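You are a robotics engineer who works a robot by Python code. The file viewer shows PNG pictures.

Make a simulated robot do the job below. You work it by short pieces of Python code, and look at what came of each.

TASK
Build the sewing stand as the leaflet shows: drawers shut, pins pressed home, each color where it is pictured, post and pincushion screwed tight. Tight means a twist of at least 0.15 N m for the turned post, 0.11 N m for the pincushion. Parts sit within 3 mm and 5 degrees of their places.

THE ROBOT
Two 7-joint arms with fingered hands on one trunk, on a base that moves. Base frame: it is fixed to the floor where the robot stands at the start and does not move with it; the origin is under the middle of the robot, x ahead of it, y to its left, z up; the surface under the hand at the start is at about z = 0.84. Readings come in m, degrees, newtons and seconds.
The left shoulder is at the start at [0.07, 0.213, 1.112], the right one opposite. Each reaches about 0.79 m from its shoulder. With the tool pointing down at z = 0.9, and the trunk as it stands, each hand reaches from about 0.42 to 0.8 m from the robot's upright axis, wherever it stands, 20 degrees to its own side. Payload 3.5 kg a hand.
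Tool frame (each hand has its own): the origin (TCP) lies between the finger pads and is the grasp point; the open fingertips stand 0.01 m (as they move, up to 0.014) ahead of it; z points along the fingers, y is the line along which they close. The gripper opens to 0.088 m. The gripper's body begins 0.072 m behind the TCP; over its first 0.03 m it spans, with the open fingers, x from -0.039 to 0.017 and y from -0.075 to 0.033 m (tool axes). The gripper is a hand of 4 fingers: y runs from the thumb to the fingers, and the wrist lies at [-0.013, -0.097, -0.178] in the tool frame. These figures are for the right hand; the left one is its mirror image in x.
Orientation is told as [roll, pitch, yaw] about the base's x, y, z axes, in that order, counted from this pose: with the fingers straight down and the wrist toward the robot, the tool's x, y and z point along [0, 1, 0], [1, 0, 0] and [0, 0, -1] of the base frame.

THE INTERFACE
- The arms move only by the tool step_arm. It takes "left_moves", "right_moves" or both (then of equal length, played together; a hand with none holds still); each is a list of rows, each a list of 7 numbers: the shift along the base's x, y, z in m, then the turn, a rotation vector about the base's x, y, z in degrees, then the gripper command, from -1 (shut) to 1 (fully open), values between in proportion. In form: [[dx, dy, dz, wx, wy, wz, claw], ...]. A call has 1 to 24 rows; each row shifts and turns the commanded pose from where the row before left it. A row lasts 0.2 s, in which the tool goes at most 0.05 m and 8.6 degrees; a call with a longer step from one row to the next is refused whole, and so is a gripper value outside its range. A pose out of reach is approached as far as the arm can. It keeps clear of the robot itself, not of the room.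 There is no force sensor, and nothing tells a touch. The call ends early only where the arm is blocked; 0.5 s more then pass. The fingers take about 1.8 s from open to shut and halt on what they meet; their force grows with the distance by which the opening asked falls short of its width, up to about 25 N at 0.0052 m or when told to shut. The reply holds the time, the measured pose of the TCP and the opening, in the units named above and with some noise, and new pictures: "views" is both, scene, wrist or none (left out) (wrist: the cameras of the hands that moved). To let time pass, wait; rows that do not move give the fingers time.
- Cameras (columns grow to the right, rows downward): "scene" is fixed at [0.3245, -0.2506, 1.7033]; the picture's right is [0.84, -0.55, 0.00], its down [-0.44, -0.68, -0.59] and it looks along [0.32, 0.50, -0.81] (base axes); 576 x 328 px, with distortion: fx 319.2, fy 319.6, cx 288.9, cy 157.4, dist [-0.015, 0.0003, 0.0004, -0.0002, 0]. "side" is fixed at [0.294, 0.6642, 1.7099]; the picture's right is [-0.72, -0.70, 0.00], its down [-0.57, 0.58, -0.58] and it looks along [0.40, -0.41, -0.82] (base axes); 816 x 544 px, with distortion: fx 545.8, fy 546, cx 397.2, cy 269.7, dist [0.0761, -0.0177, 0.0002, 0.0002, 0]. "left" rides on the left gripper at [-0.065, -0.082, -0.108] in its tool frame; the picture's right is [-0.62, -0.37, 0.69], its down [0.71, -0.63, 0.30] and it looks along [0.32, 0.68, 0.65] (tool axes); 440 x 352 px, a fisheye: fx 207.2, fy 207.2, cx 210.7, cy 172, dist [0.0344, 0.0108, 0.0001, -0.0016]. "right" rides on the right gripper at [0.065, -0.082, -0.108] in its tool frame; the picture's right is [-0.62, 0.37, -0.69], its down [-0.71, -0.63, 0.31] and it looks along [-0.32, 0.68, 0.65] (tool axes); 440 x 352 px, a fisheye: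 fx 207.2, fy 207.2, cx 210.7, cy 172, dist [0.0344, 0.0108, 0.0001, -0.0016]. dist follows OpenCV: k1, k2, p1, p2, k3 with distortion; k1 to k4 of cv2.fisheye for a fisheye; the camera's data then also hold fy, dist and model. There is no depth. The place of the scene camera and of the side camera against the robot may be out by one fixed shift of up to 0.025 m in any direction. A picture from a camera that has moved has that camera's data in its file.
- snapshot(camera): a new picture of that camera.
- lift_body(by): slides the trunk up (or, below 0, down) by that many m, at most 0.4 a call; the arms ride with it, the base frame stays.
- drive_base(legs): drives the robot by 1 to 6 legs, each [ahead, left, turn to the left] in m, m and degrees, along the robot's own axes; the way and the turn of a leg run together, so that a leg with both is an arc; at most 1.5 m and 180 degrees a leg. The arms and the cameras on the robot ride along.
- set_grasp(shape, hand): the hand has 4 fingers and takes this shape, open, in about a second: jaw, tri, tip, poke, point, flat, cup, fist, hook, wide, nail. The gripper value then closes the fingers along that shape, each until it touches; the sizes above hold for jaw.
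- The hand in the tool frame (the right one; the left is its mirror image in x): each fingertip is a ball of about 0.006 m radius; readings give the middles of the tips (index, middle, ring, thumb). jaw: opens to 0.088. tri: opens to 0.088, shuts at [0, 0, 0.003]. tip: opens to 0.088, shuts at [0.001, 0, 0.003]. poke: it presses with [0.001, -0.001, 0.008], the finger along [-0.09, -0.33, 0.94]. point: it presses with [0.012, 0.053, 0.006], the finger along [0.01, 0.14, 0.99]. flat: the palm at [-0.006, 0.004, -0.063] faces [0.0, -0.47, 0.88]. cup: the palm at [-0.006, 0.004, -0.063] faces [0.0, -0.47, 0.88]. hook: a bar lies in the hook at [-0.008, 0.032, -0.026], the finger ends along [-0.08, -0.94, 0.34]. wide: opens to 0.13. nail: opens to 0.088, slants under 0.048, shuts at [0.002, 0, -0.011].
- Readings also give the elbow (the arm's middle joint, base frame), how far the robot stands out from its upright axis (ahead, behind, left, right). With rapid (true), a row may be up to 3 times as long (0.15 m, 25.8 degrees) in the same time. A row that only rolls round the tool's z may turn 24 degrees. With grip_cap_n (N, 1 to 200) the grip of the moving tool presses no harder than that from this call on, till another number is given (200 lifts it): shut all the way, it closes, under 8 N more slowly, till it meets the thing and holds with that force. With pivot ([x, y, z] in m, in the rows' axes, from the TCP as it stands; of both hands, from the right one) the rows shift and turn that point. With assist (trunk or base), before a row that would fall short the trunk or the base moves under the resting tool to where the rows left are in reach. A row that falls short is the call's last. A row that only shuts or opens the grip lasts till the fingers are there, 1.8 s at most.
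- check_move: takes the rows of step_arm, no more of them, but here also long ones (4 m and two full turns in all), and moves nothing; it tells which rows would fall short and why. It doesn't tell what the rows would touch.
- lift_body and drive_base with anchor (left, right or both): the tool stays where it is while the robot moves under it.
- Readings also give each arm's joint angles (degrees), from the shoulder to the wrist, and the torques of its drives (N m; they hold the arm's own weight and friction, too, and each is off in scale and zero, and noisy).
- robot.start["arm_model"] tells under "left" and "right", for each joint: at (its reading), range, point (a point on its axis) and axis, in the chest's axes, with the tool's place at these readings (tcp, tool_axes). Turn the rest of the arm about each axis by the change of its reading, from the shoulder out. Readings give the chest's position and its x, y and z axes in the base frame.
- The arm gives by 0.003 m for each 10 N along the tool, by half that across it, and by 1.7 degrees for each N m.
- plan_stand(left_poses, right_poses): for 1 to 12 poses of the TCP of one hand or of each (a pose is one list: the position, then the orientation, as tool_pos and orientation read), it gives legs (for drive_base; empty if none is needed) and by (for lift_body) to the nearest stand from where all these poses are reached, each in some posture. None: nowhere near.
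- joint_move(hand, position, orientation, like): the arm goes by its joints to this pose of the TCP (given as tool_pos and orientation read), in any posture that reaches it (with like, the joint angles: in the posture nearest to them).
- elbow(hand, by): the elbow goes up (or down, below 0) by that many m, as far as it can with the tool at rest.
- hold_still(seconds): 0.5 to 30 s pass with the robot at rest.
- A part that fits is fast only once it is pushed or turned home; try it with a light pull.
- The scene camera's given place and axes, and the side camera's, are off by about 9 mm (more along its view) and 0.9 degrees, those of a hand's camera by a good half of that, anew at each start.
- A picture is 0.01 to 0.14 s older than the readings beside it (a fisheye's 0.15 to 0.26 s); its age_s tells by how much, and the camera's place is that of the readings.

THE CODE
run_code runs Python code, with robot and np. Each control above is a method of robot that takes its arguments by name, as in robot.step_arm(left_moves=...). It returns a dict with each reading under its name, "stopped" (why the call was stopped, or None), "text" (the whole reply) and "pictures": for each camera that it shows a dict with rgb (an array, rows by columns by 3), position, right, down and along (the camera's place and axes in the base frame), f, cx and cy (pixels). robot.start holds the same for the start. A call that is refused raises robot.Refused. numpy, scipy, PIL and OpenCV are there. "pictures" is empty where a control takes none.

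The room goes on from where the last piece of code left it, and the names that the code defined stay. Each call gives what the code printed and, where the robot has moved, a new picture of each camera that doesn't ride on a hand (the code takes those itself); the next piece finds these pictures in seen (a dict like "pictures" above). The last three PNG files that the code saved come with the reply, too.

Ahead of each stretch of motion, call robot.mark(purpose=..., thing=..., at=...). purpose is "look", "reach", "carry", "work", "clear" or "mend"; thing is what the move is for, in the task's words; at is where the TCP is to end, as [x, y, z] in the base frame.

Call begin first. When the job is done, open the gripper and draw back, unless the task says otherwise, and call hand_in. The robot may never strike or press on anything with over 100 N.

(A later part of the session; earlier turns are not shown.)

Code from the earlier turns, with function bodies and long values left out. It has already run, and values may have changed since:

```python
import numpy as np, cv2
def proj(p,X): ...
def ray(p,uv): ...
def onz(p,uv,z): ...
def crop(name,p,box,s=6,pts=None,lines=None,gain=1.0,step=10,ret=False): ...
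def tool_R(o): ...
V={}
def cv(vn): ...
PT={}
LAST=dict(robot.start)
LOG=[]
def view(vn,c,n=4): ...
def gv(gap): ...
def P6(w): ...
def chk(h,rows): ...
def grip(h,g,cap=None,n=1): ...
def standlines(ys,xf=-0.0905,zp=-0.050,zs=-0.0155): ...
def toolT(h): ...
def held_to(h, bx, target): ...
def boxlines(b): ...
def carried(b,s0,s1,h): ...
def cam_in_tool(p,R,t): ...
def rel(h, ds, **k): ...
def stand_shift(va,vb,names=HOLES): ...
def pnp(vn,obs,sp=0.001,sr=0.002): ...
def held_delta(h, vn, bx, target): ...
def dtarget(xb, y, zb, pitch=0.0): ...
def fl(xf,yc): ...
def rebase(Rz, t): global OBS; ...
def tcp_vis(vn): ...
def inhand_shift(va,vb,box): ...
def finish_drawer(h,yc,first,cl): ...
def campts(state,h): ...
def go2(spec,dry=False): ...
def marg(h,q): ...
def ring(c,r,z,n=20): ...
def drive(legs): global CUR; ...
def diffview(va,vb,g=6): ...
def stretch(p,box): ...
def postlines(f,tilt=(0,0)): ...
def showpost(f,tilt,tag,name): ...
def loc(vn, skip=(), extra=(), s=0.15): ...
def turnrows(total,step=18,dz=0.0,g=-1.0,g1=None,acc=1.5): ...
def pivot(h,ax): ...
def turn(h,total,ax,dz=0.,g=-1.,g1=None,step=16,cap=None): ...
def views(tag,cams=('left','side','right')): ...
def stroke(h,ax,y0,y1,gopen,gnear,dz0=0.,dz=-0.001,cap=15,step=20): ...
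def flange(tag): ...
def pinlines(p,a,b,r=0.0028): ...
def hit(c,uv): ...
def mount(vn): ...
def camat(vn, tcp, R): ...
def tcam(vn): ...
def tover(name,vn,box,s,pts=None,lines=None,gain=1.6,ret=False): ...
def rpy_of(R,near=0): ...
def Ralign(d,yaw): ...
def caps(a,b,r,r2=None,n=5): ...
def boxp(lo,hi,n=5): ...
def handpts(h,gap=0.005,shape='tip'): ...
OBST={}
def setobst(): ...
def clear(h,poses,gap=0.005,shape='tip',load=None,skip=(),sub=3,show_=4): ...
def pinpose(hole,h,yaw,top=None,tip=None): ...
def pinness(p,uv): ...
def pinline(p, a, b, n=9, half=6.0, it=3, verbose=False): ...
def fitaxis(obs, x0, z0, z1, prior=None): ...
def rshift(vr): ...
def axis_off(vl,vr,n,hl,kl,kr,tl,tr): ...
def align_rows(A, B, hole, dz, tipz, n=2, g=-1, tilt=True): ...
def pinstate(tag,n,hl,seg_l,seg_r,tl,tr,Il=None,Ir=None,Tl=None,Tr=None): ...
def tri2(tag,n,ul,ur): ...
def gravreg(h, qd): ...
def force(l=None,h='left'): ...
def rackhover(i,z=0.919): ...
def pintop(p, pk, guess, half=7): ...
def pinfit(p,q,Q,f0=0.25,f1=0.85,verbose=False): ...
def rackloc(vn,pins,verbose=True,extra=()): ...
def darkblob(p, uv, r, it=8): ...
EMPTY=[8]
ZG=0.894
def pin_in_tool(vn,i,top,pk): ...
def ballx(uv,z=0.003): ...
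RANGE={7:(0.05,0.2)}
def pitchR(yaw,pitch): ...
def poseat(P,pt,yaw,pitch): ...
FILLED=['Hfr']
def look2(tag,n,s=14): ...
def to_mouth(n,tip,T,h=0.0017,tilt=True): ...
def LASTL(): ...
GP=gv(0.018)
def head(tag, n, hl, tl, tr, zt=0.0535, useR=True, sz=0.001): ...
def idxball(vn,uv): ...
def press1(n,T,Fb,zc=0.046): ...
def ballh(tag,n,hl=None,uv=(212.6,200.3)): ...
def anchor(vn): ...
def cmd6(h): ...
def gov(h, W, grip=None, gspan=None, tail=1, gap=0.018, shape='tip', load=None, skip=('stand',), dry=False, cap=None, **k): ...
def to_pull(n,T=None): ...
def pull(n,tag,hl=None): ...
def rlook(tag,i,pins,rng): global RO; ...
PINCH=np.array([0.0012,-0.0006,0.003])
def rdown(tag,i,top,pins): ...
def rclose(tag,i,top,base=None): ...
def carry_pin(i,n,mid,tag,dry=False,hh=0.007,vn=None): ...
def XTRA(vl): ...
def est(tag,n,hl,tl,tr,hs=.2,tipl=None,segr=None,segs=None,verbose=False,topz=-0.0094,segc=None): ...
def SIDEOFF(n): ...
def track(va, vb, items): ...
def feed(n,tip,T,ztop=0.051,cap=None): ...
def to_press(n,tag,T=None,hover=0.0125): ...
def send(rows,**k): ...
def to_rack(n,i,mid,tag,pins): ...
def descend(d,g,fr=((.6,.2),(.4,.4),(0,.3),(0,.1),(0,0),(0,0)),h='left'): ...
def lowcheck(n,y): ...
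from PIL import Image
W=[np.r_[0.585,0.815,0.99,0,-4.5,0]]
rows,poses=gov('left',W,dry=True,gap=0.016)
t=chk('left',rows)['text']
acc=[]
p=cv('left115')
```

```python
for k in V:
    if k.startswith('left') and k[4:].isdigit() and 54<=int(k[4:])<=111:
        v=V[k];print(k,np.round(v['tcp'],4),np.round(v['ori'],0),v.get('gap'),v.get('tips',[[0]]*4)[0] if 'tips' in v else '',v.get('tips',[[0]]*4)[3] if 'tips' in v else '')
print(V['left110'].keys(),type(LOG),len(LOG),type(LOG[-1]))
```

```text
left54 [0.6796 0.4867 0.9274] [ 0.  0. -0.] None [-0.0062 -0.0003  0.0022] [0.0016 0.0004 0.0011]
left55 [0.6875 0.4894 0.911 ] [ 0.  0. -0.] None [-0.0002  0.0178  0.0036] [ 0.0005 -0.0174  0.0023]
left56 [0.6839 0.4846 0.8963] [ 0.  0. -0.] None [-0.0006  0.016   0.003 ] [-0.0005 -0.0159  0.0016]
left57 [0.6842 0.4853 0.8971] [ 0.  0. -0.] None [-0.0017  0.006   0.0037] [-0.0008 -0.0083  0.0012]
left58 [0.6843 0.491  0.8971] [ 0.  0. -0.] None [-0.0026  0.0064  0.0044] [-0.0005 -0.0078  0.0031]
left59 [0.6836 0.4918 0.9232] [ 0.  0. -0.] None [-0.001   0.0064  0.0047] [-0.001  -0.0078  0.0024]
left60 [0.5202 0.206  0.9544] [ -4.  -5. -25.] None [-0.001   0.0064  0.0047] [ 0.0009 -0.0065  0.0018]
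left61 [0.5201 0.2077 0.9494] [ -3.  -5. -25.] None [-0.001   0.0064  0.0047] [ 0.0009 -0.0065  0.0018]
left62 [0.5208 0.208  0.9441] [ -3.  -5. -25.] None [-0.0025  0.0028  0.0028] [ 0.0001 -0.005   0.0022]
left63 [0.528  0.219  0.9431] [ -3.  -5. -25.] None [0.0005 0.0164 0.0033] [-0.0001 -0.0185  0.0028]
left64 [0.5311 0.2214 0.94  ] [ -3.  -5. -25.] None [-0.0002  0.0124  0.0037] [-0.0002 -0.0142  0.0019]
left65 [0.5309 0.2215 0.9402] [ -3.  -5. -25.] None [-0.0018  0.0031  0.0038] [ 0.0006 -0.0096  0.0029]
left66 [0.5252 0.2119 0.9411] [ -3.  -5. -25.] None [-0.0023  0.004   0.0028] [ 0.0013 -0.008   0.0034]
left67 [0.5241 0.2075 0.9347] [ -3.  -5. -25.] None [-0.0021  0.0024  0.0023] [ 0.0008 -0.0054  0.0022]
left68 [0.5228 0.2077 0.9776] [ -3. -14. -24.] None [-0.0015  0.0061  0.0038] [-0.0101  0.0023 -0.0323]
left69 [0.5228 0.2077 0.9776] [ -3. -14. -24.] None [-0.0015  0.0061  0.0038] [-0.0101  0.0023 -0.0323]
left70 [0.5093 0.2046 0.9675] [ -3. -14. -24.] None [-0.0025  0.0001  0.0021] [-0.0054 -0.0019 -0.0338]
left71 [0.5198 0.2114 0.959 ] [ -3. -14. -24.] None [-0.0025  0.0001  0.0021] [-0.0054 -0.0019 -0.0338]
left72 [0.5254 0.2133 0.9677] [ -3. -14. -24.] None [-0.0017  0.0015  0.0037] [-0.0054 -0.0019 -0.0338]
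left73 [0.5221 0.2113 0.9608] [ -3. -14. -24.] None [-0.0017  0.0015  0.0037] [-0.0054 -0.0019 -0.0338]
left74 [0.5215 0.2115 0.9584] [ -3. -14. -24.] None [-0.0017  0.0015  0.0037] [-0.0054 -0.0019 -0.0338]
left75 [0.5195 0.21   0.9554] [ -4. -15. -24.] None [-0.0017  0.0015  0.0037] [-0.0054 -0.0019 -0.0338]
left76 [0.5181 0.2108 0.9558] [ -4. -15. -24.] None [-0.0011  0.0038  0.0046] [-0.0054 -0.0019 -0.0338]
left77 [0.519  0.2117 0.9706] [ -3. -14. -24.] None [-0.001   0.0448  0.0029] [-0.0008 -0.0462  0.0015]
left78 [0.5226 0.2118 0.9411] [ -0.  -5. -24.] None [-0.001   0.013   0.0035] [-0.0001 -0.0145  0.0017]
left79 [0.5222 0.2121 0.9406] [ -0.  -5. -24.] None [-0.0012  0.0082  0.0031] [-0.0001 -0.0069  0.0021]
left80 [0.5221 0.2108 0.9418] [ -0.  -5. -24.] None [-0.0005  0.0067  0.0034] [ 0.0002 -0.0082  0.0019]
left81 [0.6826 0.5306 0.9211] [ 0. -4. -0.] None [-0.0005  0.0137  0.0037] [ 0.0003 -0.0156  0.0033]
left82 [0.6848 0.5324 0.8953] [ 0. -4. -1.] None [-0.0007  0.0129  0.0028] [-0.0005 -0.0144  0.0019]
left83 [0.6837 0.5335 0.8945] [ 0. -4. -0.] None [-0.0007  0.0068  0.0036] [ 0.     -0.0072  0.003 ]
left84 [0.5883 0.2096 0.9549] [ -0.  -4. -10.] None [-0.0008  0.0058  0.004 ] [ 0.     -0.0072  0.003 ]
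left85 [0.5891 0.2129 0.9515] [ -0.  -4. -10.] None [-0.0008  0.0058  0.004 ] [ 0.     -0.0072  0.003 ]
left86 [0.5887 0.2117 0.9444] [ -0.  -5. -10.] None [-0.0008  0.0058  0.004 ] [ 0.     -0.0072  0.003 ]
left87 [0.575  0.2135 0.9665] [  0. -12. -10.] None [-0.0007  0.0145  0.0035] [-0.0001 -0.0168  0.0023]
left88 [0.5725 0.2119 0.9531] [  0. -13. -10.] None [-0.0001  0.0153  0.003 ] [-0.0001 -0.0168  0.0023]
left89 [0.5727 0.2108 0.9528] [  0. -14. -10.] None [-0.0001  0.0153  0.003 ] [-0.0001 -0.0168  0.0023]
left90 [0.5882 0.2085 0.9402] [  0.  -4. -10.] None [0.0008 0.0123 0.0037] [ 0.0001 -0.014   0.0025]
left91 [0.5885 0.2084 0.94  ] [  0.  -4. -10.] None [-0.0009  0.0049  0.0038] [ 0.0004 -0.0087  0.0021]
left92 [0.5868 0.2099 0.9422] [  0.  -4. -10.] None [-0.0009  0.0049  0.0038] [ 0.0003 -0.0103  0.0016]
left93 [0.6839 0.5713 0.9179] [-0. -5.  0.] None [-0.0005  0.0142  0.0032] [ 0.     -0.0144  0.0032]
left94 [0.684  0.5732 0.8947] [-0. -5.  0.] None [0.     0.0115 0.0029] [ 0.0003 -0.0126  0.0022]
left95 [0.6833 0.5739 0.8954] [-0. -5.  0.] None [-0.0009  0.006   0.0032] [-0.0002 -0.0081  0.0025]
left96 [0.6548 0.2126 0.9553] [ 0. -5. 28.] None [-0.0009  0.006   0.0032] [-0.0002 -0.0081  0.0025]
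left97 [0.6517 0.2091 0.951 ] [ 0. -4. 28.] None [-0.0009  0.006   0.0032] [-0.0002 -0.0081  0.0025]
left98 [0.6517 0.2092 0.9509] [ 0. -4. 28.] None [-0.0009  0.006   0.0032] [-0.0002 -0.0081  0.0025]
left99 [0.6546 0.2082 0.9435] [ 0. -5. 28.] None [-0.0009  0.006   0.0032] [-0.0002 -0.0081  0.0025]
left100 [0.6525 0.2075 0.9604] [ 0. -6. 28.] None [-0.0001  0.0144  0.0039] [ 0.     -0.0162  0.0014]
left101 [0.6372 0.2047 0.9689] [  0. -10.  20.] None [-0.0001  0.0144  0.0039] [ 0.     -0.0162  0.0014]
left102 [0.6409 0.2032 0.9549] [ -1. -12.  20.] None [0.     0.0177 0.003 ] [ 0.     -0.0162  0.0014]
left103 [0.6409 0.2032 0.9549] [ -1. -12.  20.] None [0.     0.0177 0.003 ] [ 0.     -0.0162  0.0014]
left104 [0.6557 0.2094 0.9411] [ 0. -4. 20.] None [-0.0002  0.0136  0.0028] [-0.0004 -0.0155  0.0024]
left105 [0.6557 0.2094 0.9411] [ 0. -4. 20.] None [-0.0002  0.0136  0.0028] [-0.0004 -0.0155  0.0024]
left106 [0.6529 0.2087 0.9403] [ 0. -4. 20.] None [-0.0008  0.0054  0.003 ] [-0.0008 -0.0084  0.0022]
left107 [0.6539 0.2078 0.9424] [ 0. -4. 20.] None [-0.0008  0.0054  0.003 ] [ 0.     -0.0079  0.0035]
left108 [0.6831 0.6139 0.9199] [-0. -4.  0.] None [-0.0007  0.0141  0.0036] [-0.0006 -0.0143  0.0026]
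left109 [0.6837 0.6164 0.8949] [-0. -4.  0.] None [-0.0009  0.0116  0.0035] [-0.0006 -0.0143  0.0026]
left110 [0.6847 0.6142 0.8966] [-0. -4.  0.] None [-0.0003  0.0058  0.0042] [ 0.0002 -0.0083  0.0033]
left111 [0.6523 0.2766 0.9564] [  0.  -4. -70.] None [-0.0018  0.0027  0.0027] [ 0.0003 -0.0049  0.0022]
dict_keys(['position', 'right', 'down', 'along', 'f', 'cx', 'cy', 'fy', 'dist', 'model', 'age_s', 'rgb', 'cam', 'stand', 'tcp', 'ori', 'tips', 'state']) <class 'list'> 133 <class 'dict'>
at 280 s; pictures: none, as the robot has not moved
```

```python
from PIL import ImageDraw
def grid(names,box,s,fn,nc=3,gain=1.6):
    ims=[]
    for v in names:
        im=crop('tmp.jpg',V[v],box,s,gain=gain,ret=True);im=Image.fromarray(np.array(im)) if not isinstance(im,Image.Image) else im
        ImageDraw.Draw(im).text((20,im.size[1]-15),v,fill=(255,255,0));ims.append(im)
    w,h=ims[0].size;G=Image.new('RGB',(w*nc,h*((len(ims)+nc-1)//nc)))
    for i,im in enumerate(ims): G.paste(im,((i%nc)*w,(i//nc)*h))
    G.save(fn)
grid(['left82','left83','left84','left94','left95','left96','left109','left110','left59'],(198,196,250,232),11,'a.png')
print([ (round(l['time'],1),l['left_finger_gap']) for l in LOG[-45:]])
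```

```text
[(199.6, 0.0), (200.5, 0.0795), (207.4, 0.0178), (208.9, 0.0043), (209.6, 0.0032), (211.2, 0.0158), (215.0, 0.0162), (216.1, 0.0134), (217.1, 0.0135), (218.4, 0.0001), (222.9, 0.0001), (223.9, 0.0001), (225.1, 0.0001), (226.7, 0.018), (228.1, 0.0179), (229.6, 0.0184), (230.4, 0.0185), (232.2, 0.0136), (233.5, 0.0008), (234.2, 0.0005), (235.8, 0.0172), (240.1, 0.0174), (241.5, 0.0129), (242.0, 0.0129), (243.3, 0.0023), (247.9, 0.002), (248.5, 0.002), (248.8, 0.002), (250.3, 0.002), (251.9, 0.018), (252.9, 0.018), (254.1, 0.018), (256.0, 0.022), (257.7, 0.0176), (258.3, 0.0176), (259.8, 0.0029), (260.5, 0.0026), (262.2, 0.0148), (266.6, 0.0149), (267.9, 0.0123), (268.4, 0.0123), (269.7, 0.0002), (273.9, 0.0002), (277.3, 0.0077), (280.2, 0.0077)]
at 280 s; pictures: a.png
```

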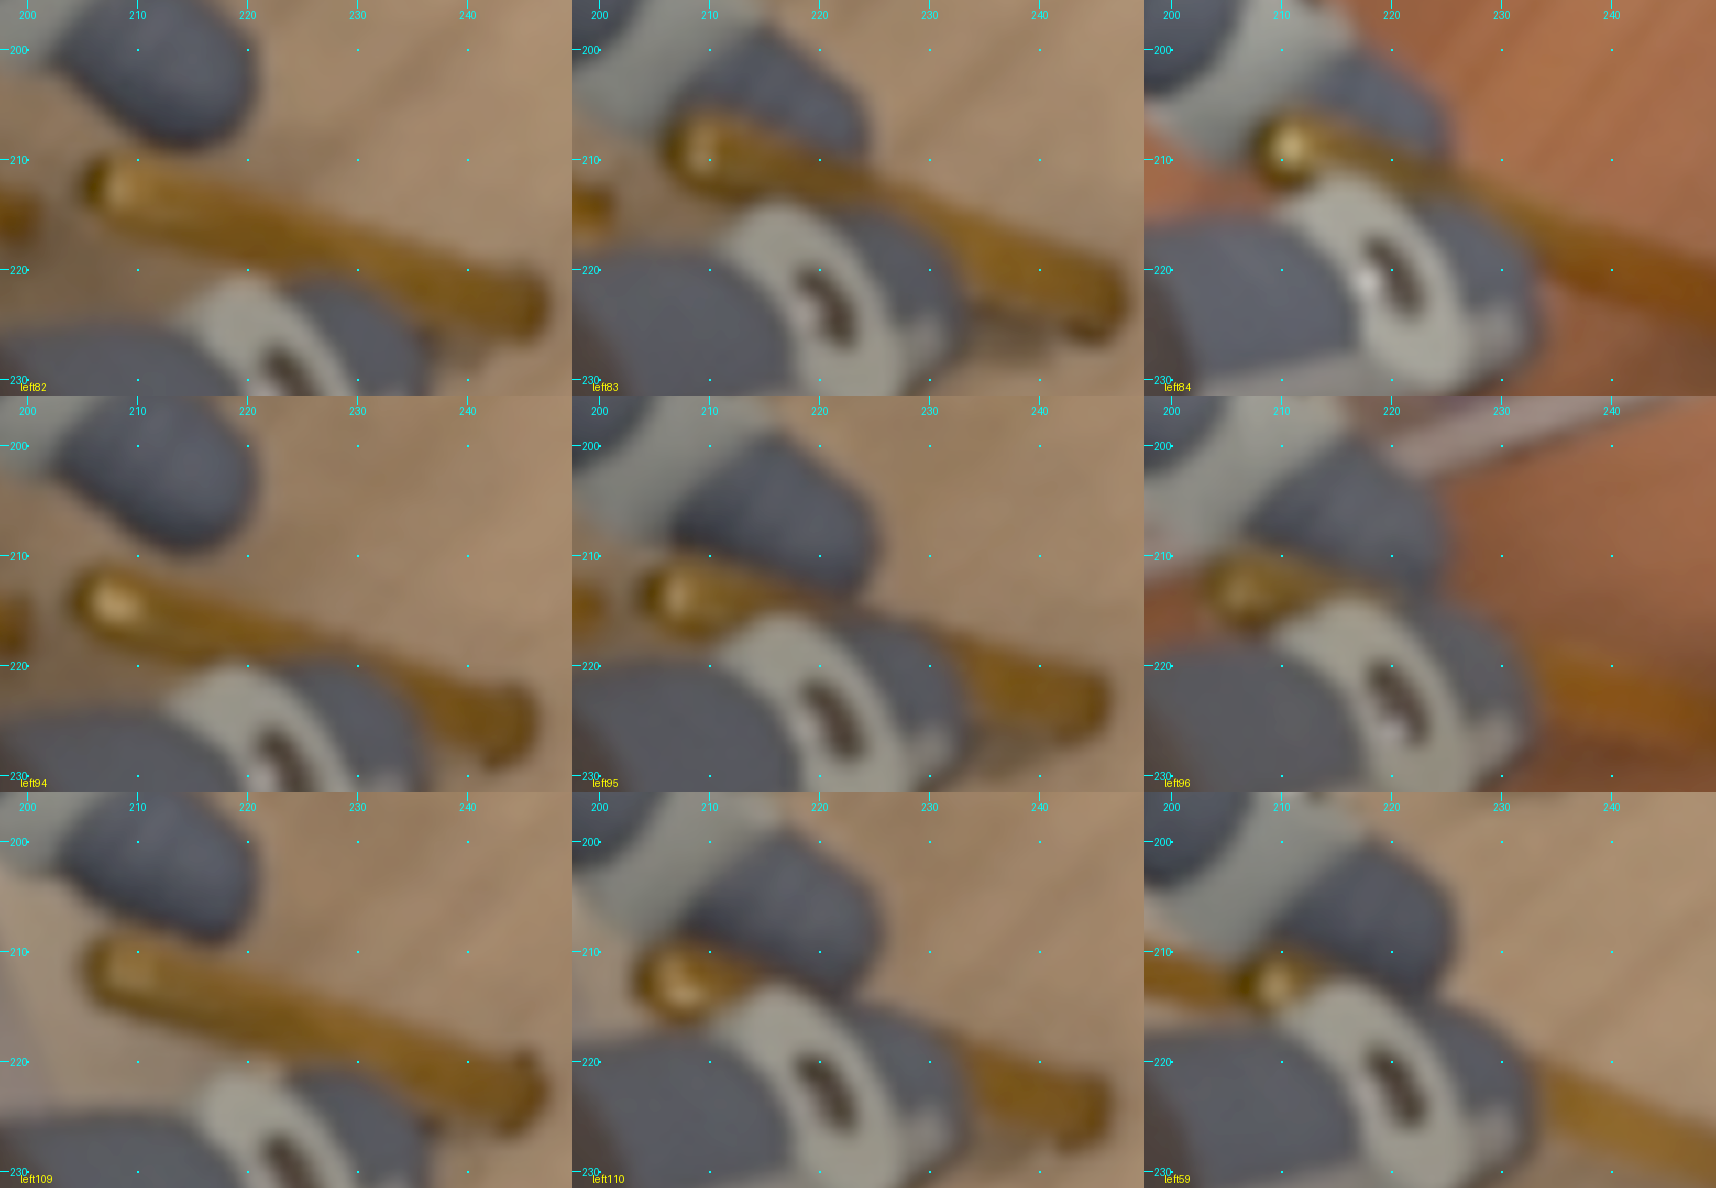

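```python
RANGE.clear()
for vn,pins in (('left108',[1,2,3,4]),('left109',[2,3,4]),('left113',[1,2,3,4])):
    if vn=='left113': EMPTY.append(5) if 5 not in EMPTY else None;rackloc(vn,[])
    p=cv(vn)
    for i in pins:
        pk,top,con=pinfit(p,PT['q%d'%i],PT['Q%d'%i],0.25,0.85)
        q=PT['q%d'%i];r=ray(p,top);c=p['position']
        t=((q-c)[:2]@r[:2])/(r[:2]@r[:2]);X=c+r*t
        n=np.cross(ray(p,pk[0]),ray(p,pk[-1]));n/=np.linalg.norm(n)
        print(vn,i,top.round(1),'z',X[2].round(4),'perp',((X-q)[:2]*1000).round(1),'base off plane',round((q-c)@n*1000,1),'top off plane',round((q+[0,0,0.044]-c)@n*1000,1))
print(EMPTY,FILLED)
```

```text
left108 1 [209.6 183. ] z 0.9052 perp [-0.1  0.2] base off plane 0.0 top off plane -0.3
left108 2 [239.3 150. ] z 0.9051 perp [ 0. -0.] base off plane -0.1 top off plane -0.0
left108 3 [270.9 114.5] z 0.9053 perp [-0.  -0.1] base off plane 0.2 top off plane 0.1
left108 4 [302.4  79.1] z 0.9053 perp [-0.1 -0.1] base off plane 0.0 top off plane -0.0
left109 2 [223.9 135.9] z 0.9049 perp [ 0. -0.] base off plane 0.0 top off plane -0.0
left109 3 [258.   96.2] z 0.9053 perp [-0.  -0.2] base off plane 0.2 top off plane 0.1
left109 4 [292.1  57.8] z 0.9054 perp [-0.1 -0.2] base off plane 0.0 top off plane 0.0
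rackloc [ 1.7 -0.4 -4.1] [0.   0.04 0.  ] sd [0.44 0.4  0.45] {'q8': [0.0, 0.0], 'q7': [-0.1, -0.1], 'q6': [-0.0, 0.0], 'q5': [0.0, 0.0], 'big': [0.2, -0.1]} vis [0.6791 0.5204 0.9994] read [0.6831 0.5219 0.998 ]
left113 1 [210.4 260.9] z 0.905 perp [ 0.1 -0.1] base off plane -0.3 top off plane 0.3
left113 2 [228.8 239. ] z 0.9049 perp [ 0. -0.] base off plane -0.2 top off plane 0.0
left113 3 [249.2 214. ] z 0.9041 perp [ 0.1 -0.2] base off plane -0.1 top off plane 0.2
left113 4 [269.8 186.5] z 0.9045 perp [-0.   0.1] base off plane -0.2 top off plane -0.0
[8, 7, 6, 5] ['Hfr', 'Hmr', 'Hbr']
at 280 s; pictures: none, as the robot has not moved
```

```python
for i in range(1,9): PT['Q%d'%i]=np.r_[PT['q%d'%i][:2],0.9051]
E0=list(EMPTY)
for vn,i,E,pins in (('left56',8,[],[2,3,4]),('left58',8,[],[2,3,4]),('left82',7,[8],[3,4]),('left83',7,[8],[3,4]),('left94',6,[8,7],[3,4]),('left95',6,[8,7],[3,4]),('left108',5,[8,7,6],[2,3,4]),('left109',5,[8,7,6],[2,3,4]),('left110',5,[8,7,6],[2,3,4])):
    EMPTY[:]=E
    try:
        rackloc(vn,pins,verbose=False)
        R=tool_R(V[vn]['ori']);t=tcp_vis(vn);print(vn,(R.T@(np.r_[PT['q%d'%i][:2],ZG]-t)*1000).round(2),np.round(V[vn]['tips'][0],4),np.round(V[vn]['tips'][3],4))
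    except Exception as e: print(vn,e)
EMPTY[:]=E0
```

```text
left56 [ 4.64 -3.62  0.63] [-0.0006  0.016   0.003 ] [-0.0005 -0.0159  0.0016]
left58 [-0.09 -0.95  3.76] [-0.0026  0.0064  0.0044] [-0.0005 -0.0078  0.0031]
left82 [1.53 0.   3.67] [-0.0007  0.0129  0.0028] [-0.0005 -0.0144  0.0019]
left83 [ 0.12 -0.53  2.96] [-0.0007  0.0068  0.0036] [ 0.     -0.0072  0.003 ]
left94 [ 2.77 -1.14  3.24] [0.     0.0115 0.0029] [ 0.0003 -0.0126  0.0022]
left95 [1.9  0.51 2.92] [-0.0009  0.006   0.0032] [-0.0002 -0.0081  0.0025]
left108 [ 3.63 -0.67 27.06] [-0.0007  0.0141  0.0036] [-0.0006 -0.0143  0.0026]
left109 [ 0.53 -0.15  2.88] [-0.0009  0.0116  0.0035] [-0.0006 -0.0143  0.0026]
left110 [ 1.92 -0.88  3.19] [-0.0003  0.0058  0.0042] [ 0.0002 -0.0083  0.0033]
at 280 s; pictures: none, as the robot has not moved
```

```python
PINCH[:]=[0.0004,-0.0002,0.003]
def rdelta(vn,i):
    R=tool_R(V[vn]['ori']);t=tcp_vis(vn);G=np.r_[PT['q%d'%i][:2],ZG]
    print('pin in tool',(R.T@(G-t)*1000).round(2));return G-(t+R@PINCH)
def rlook(tag,i,pins,rng=None):
    views(tag,('left',));RANGE.clear()
    p,_=rackloc('left%d'%tag,pins)
    crop('a.png',p,(195,195,275,245),14,pts=list(proj(p,[PT['q%d'%i],PT['Q%d'%i]])),gain=1.6)
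def rdown(tag,i,pins):
    d=rdelta('left%d'%tag,i);print((d*1000).round(1));anchor('left%d'%tag)
    descend(d,gv(0.013));rlook(tag+1,i,pins);print((rdelta('left%d'%(tag+1),i)*1000).round(1))
def rclose(tag,i,pins=(),d=None):
    d=rdelta('left%d'%tag,i) if d is None else np.array(d);anchor('left%d'%tag)
    if np.abs(d[:2]).max()>0.0005: send({'left':[[float(d[0]),float(d[1]),float(d[2]),0,0,0,gv(0.013)]]})
    grip('left',-1,cap=4)
    views(tag+1,('left',));rackloc('left%d'%(tag+1),list(pins));rdelta('left%d'%(tag+1),i)
    grid(['left83','left%d'%(tag+1),'left95','left110'],(198,196,250,232),13,'a.png',nc=2)
OBST.pop('Q5',None)
s=cmd6('left');Q=PT['Q1'];e=poseat(np.r_[Q[:2],ZG+0.023],PINCH,0,-4.5)
W=[e+[0,0,0.05,0,0,0],e]
rows,poses=gov('left',W,rad=0.035,gap=0.016,skip=('stand','Q1'),grip=GP,gspan=(0,3),dry=True)
if chk('left',rows)['text'].startswith('every'):
    robot.mark(purpose='reach',thing='pin',at=[round(float(v),3) for v in e[:3]-[0,0,0.023]])
    gov('left',W,rad=0.035,gap=0.016,skip=('stand','Q1'),grip=GP,gspan=(0,3),tail=2)
    rlook(116,1,[2,3,4]);rdelta('left116',1)
```

```text
clear [('Q2', 35, 10.0, [0.0, -0.014, 0.002]), ('Q3', 76, 10.0, [0.0, -0.014, 0.002]), ('Sred', 94, 10.0, [0.0, 0.028, -0.01]), ('Q4', 117, 10.0, [0.0, -0.014, 0.002])]
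10 every row is in reach
left fingertips at the last pose, as now bent (base frame): [[0.738, 0.616, 0.916], [0.723, 0.624, 0.958], [0.72, 0.638, 0.964], [0.721, 0.617, 0.916]]
clear [('Q2', 35, 10.0, [0.0, -0.014, 0.002]), ('Q3', 76, 10.0, [0.0, -0.014, 0.002]), ('Sred', 94, 10.0, [0.0, 0.028, -0.01]), ('Q4', 117, 10.0, [0.0, -0.014, 0.002])]
left t 283.0 pos [0.7298 0.6162 0.9181] ori [-0.1 -4.5 -0.4] gap 0.015 q [119.8, 54.4, 47.7, 83.2, 37.6, 1.3, -59.3] stop None chest [0.1134, 0.2413, 1.1129]
rackloc [ 0.6 -0.9 -3.7] [-0.02  0.02 -0.07] sd [0.22 0.26 0.23] {'q8': [-0.1, -0.0], 'q7': [-0.1, -0.1], 'q6': [-0.0, -0.0], 'q5': [0.2, 0.2], 'big': [0.2, -0.0], 'Q2': [-0.3, -0.3], 'Q3': [-0.1, -0.1], 'Q4': [0.3, 0.3]} vis [0.7269 0.6148 0.9202] read [0.7298 0.6162 0.9181]
pin in tool [ 0.89 -1.67 26.19]
at 283 s; pictures: scene, side, a.png
```

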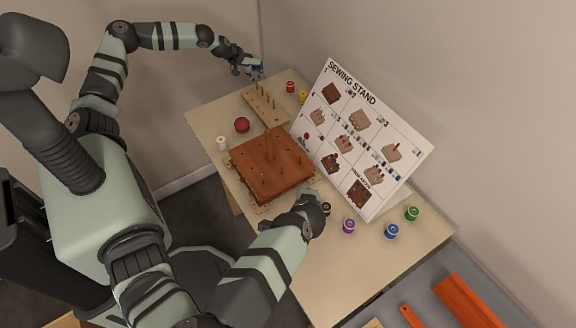

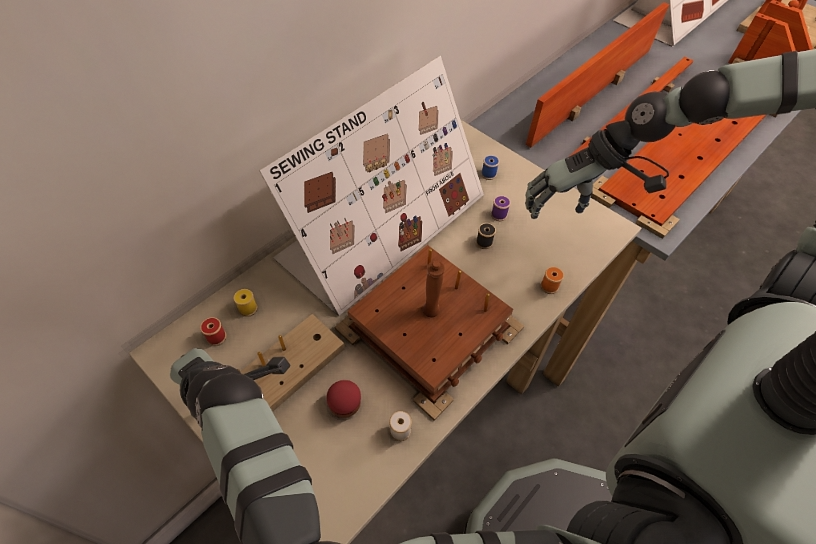

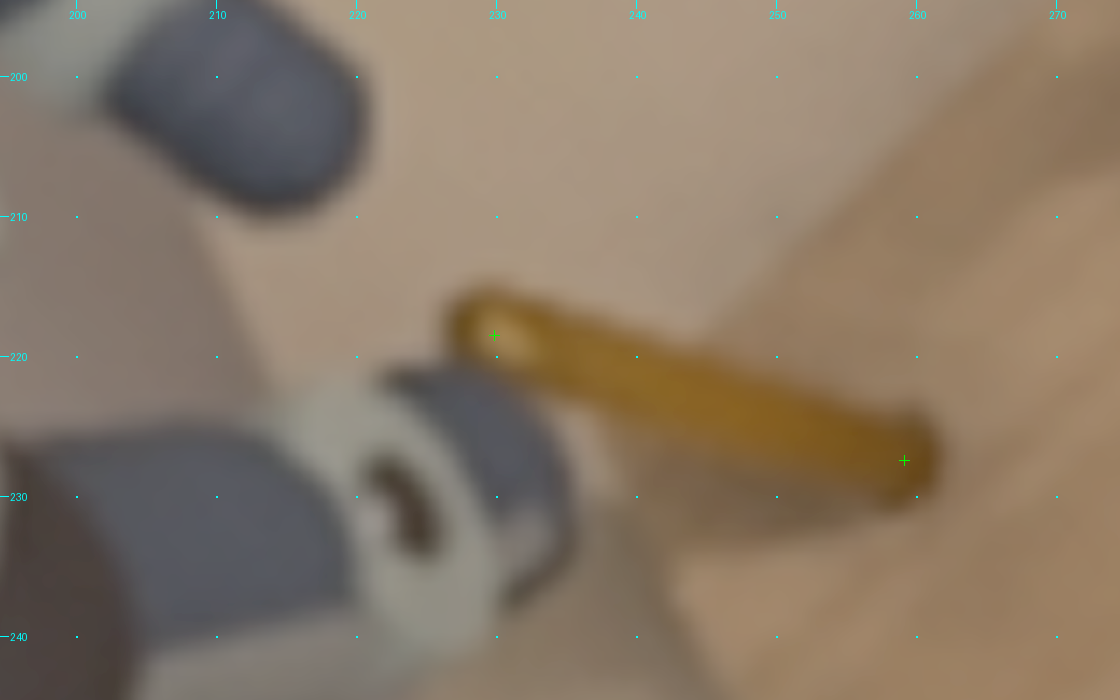

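```python
rdown(116,1,[2,3,4])
```

```text
pin in tool [ 0.89 -1.67 26.19]
[  0.4   0.5 -23.2]
left t 284.2 pos [0.7296 0.6169 0.8946] ori [-0.1 -4.5 -0.4] gap 0.0122 q [116.8, 54.2, 47.0, 82.9, 34.2, 2.6, -59.4] stop None chest [0.1134, 0.2413, 1.1129]
rackloc [ 0.6 -0.8 -3.4] [0.04 0.05 0.01] sd [0.2  0.22 0.19] {'q8': [-0.0, -0.0], 'q7': [-0.1, -0.1], 'q6': [-0.1, -0.0], 'q5': [0.1, 0.1], 'big': [0.4, -0.0], 'Q2': [-0.2, -0.4], 'Q3': [0.0, 0.1], 'Q4': [0.2, 0.4]} vis [0.7274 0.6152 0.8964] read [0.7296 0.6169 0.8946]
pin in tool [ 0.45 -0.26  2.4 ]
[-0.1  0.1  0.6]
at 285 s; pictures: scene, side, a.png
```

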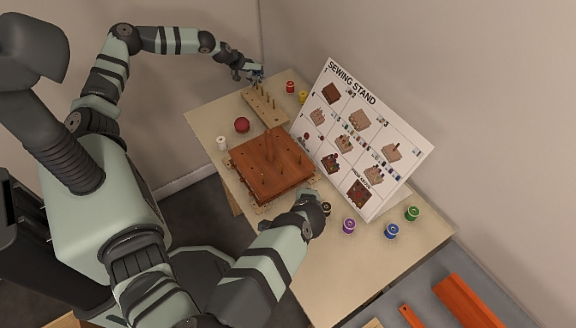

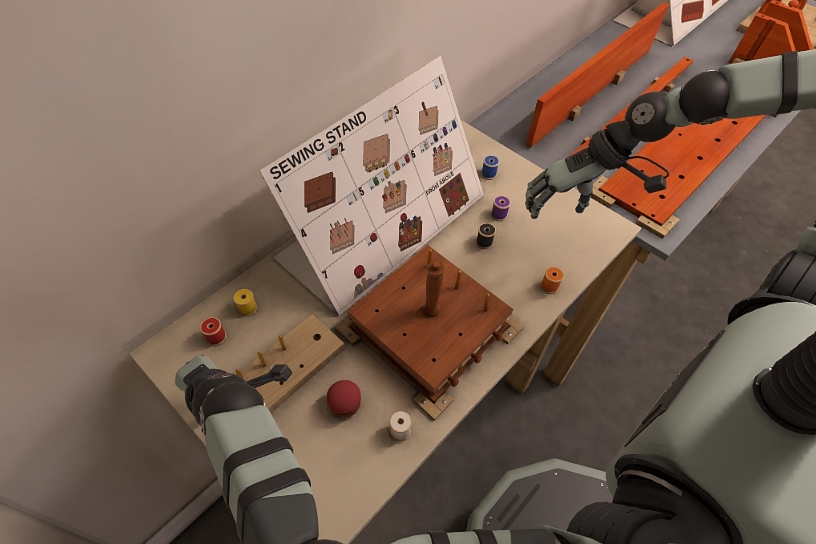

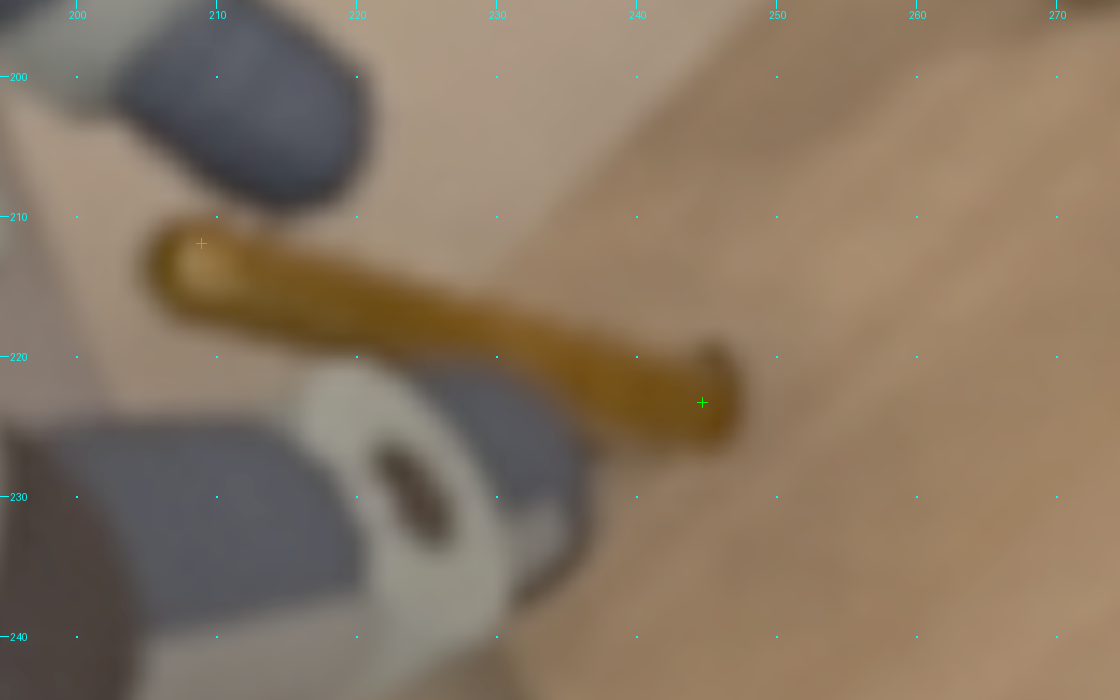

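```python
rlook(118,1,[2,3,4]);rdelta('left118',1)
grid(['left116','left117','left118','left109'],(198,196,266,236),12,'b.png',nc=2)
p=cv('left118');pk,top,con=pinfit(p,PT['q1'],PT['Q1'],0.25,0.85);print(top,proj(p,PT['Q1']),((onz(p,top,0.9051)-PT['Q1'])*1000).round(1))
print(LAST['left_fingertips'])
ps=view('side118','side',8);ps=cv('side118')
```

```text
rackloc [ 0.6 -0.8 -3.4] [0.04 0.05 0.01] sd [0.2  0.22 0.19] {'q8': [-0.0, -0.0], 'q7': [-0.1, -0.1], 'q6': [-0.1, -0.0], 'q5': [0.1, 0.1], 'big': [0.4, -0.0], 'Q2': [-0.1, -0.3], 'Q3': [-0.1, 0.0], 'Q4': [0.1, 0.4]} vis [0.7274 0.6152 0.8964] read [0.7296 0.6169 0.8946]
pin in tool [ 0.44 -0.26  2.4 ]
[209.4114 213.9158] [[208.9407 211.9124]] [-1.7  0.3  0. ]
[[-0.0011, 0.012, 0.0024], [0.0073, -0.004, -0.039], [0.0217, -0.0066, -0.0465], [0.0, -0.0143, 0.0027]]
at 285 s; pictures: a.png, b.png
```

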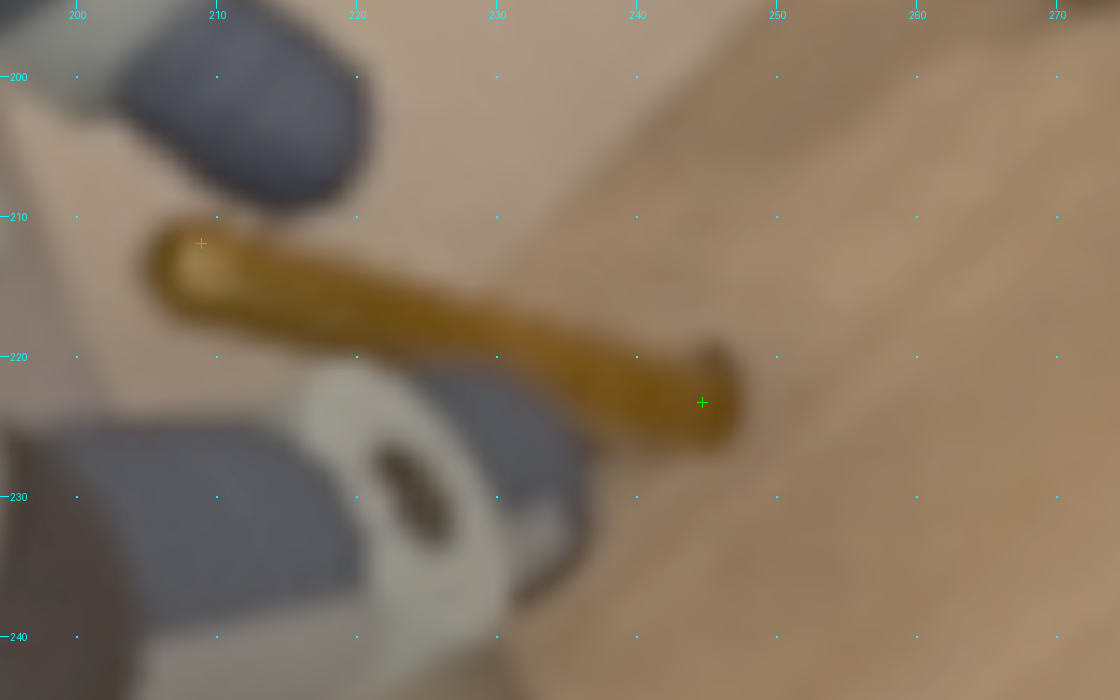

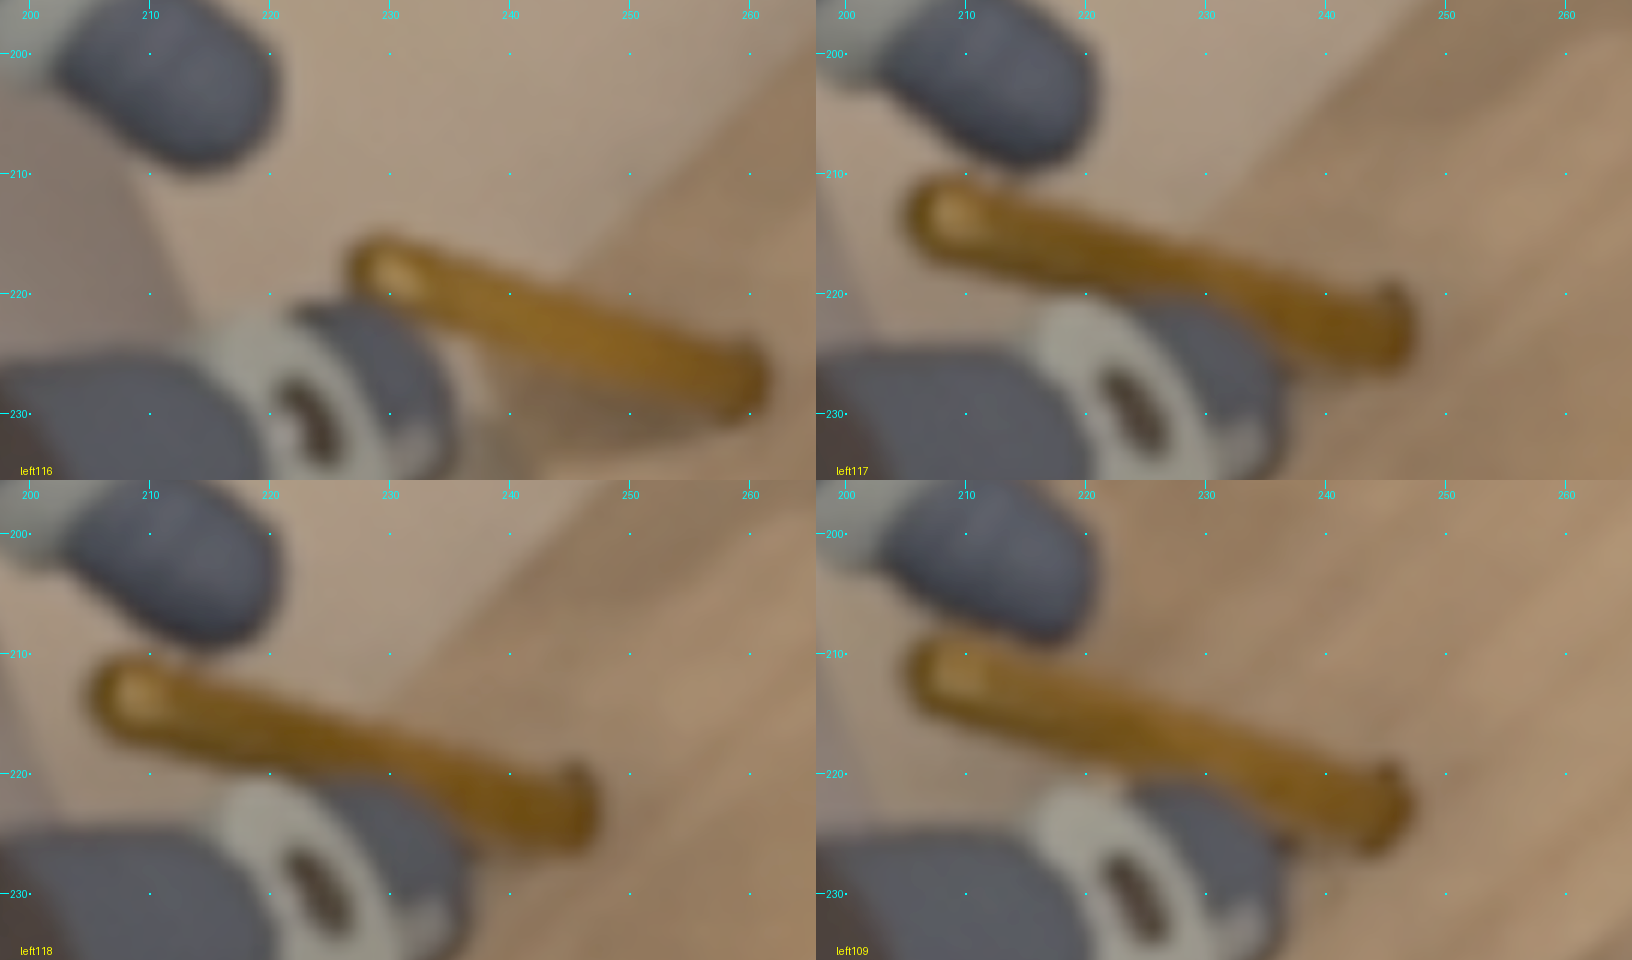

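```python
rclose(118,1,[2,3,4],d=(-0.0005,0.0006,0.0))
```

```text
left t 287.2 pos [0.7296 0.6183 0.8947] ori [-0.1 -4.6 -0.4] gap 0.0001 q [116.9, 54.5, 46.9, 82.9, 34.2, 2.5, -59.6] stop None chest [0.1132, 0.2412, 1.1129]
   tips [[-0.0016, 0.007, 0.0037], [0.0068, -0.0033, -0.044], [0.0218, -0.0061, -0.05], [0.0002, -0.0072, 0.0033]]
rackloc [ 1.3 -1.1 -4.2] [-0.03  0.   -0.04] sd [0.23 0.23 0.22] {'q7': [0.0, -0.1], 'q6': [-0.1, -0.0], 'q5': [0.1, 0.1], 'Q2': [-0.1, -0.3], 'Q3': [-0.1, -0.1], 'Q4': [0.3, 0.2]} vis [0.7266 0.6156 0.8971] read [0.7296 0.6183 0.8947]
pin in tool [0.05 0.44 3.15]
at 287 s; pictures: scene, side, a.png
```

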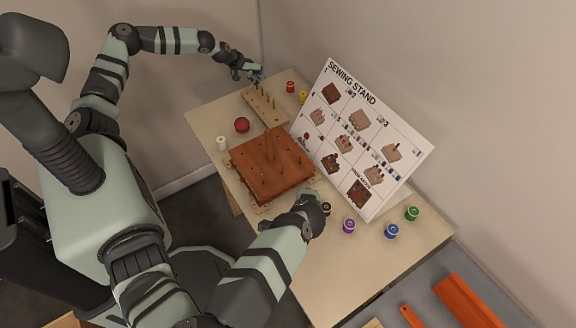

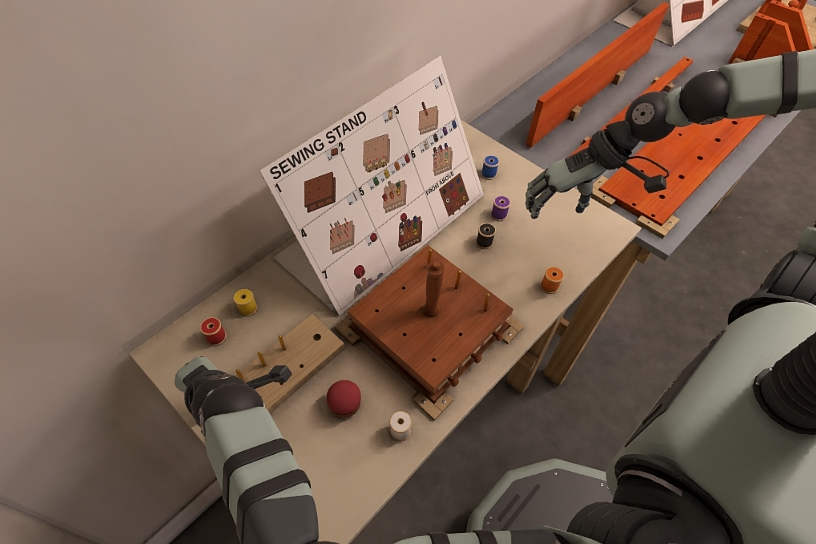

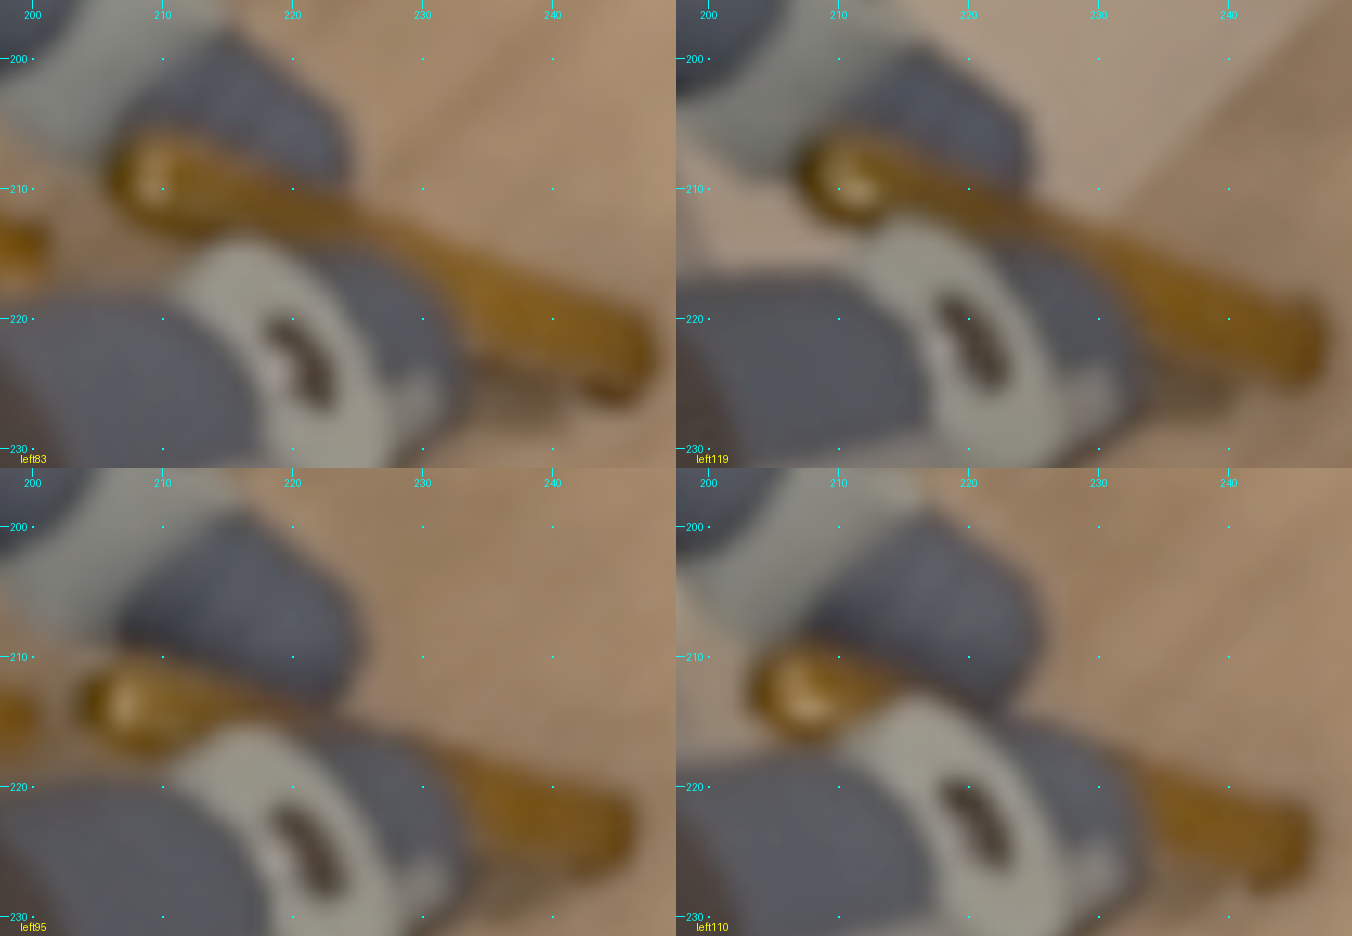

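```python
carry_pin(1,'Hbm',[(0.70,0.56,0.995,.12),(0.67,0.42,1.015,.6)],120,vn='left119')
view('side120','side',8)
```

```text
clear [('Q2', 22, 3.0, [0.0, -0.004, 0.048]), ('post', 29, 14.0, [-0.02, -0.015, -0.072]), ('stud', 36, 13.3, [-0.02, -0.015, -0.072]), ('Pbr', 36, 14.0, [0.0, 0.037, -0.01])]
18 every row is in reach
left fingertips at the last pose, as n
left t 291.5 pos [0.6548 0.277  0.9535] ori [  0.   -4.6 -69.9] gap 0.0001 q [117.0, 29.0, 59.3, 91.0, 27.1, -23.7, -81.7] stop None chest [0.1138, 0.2391, 1.1109]
[[-0.0016, 0.007, 0.0037], [0.0068, -0.0033, -0.044], [0.0218, -0.0061, -0.05], [0.0002, -0.0072, 0.0033]]
loc left120 1 holes [ 2.  -2.7  0.7] [ 0.04  0.02 -0.03] max res px 0.03
at 292 s; pictures: scene, side, b.png, a.png
```

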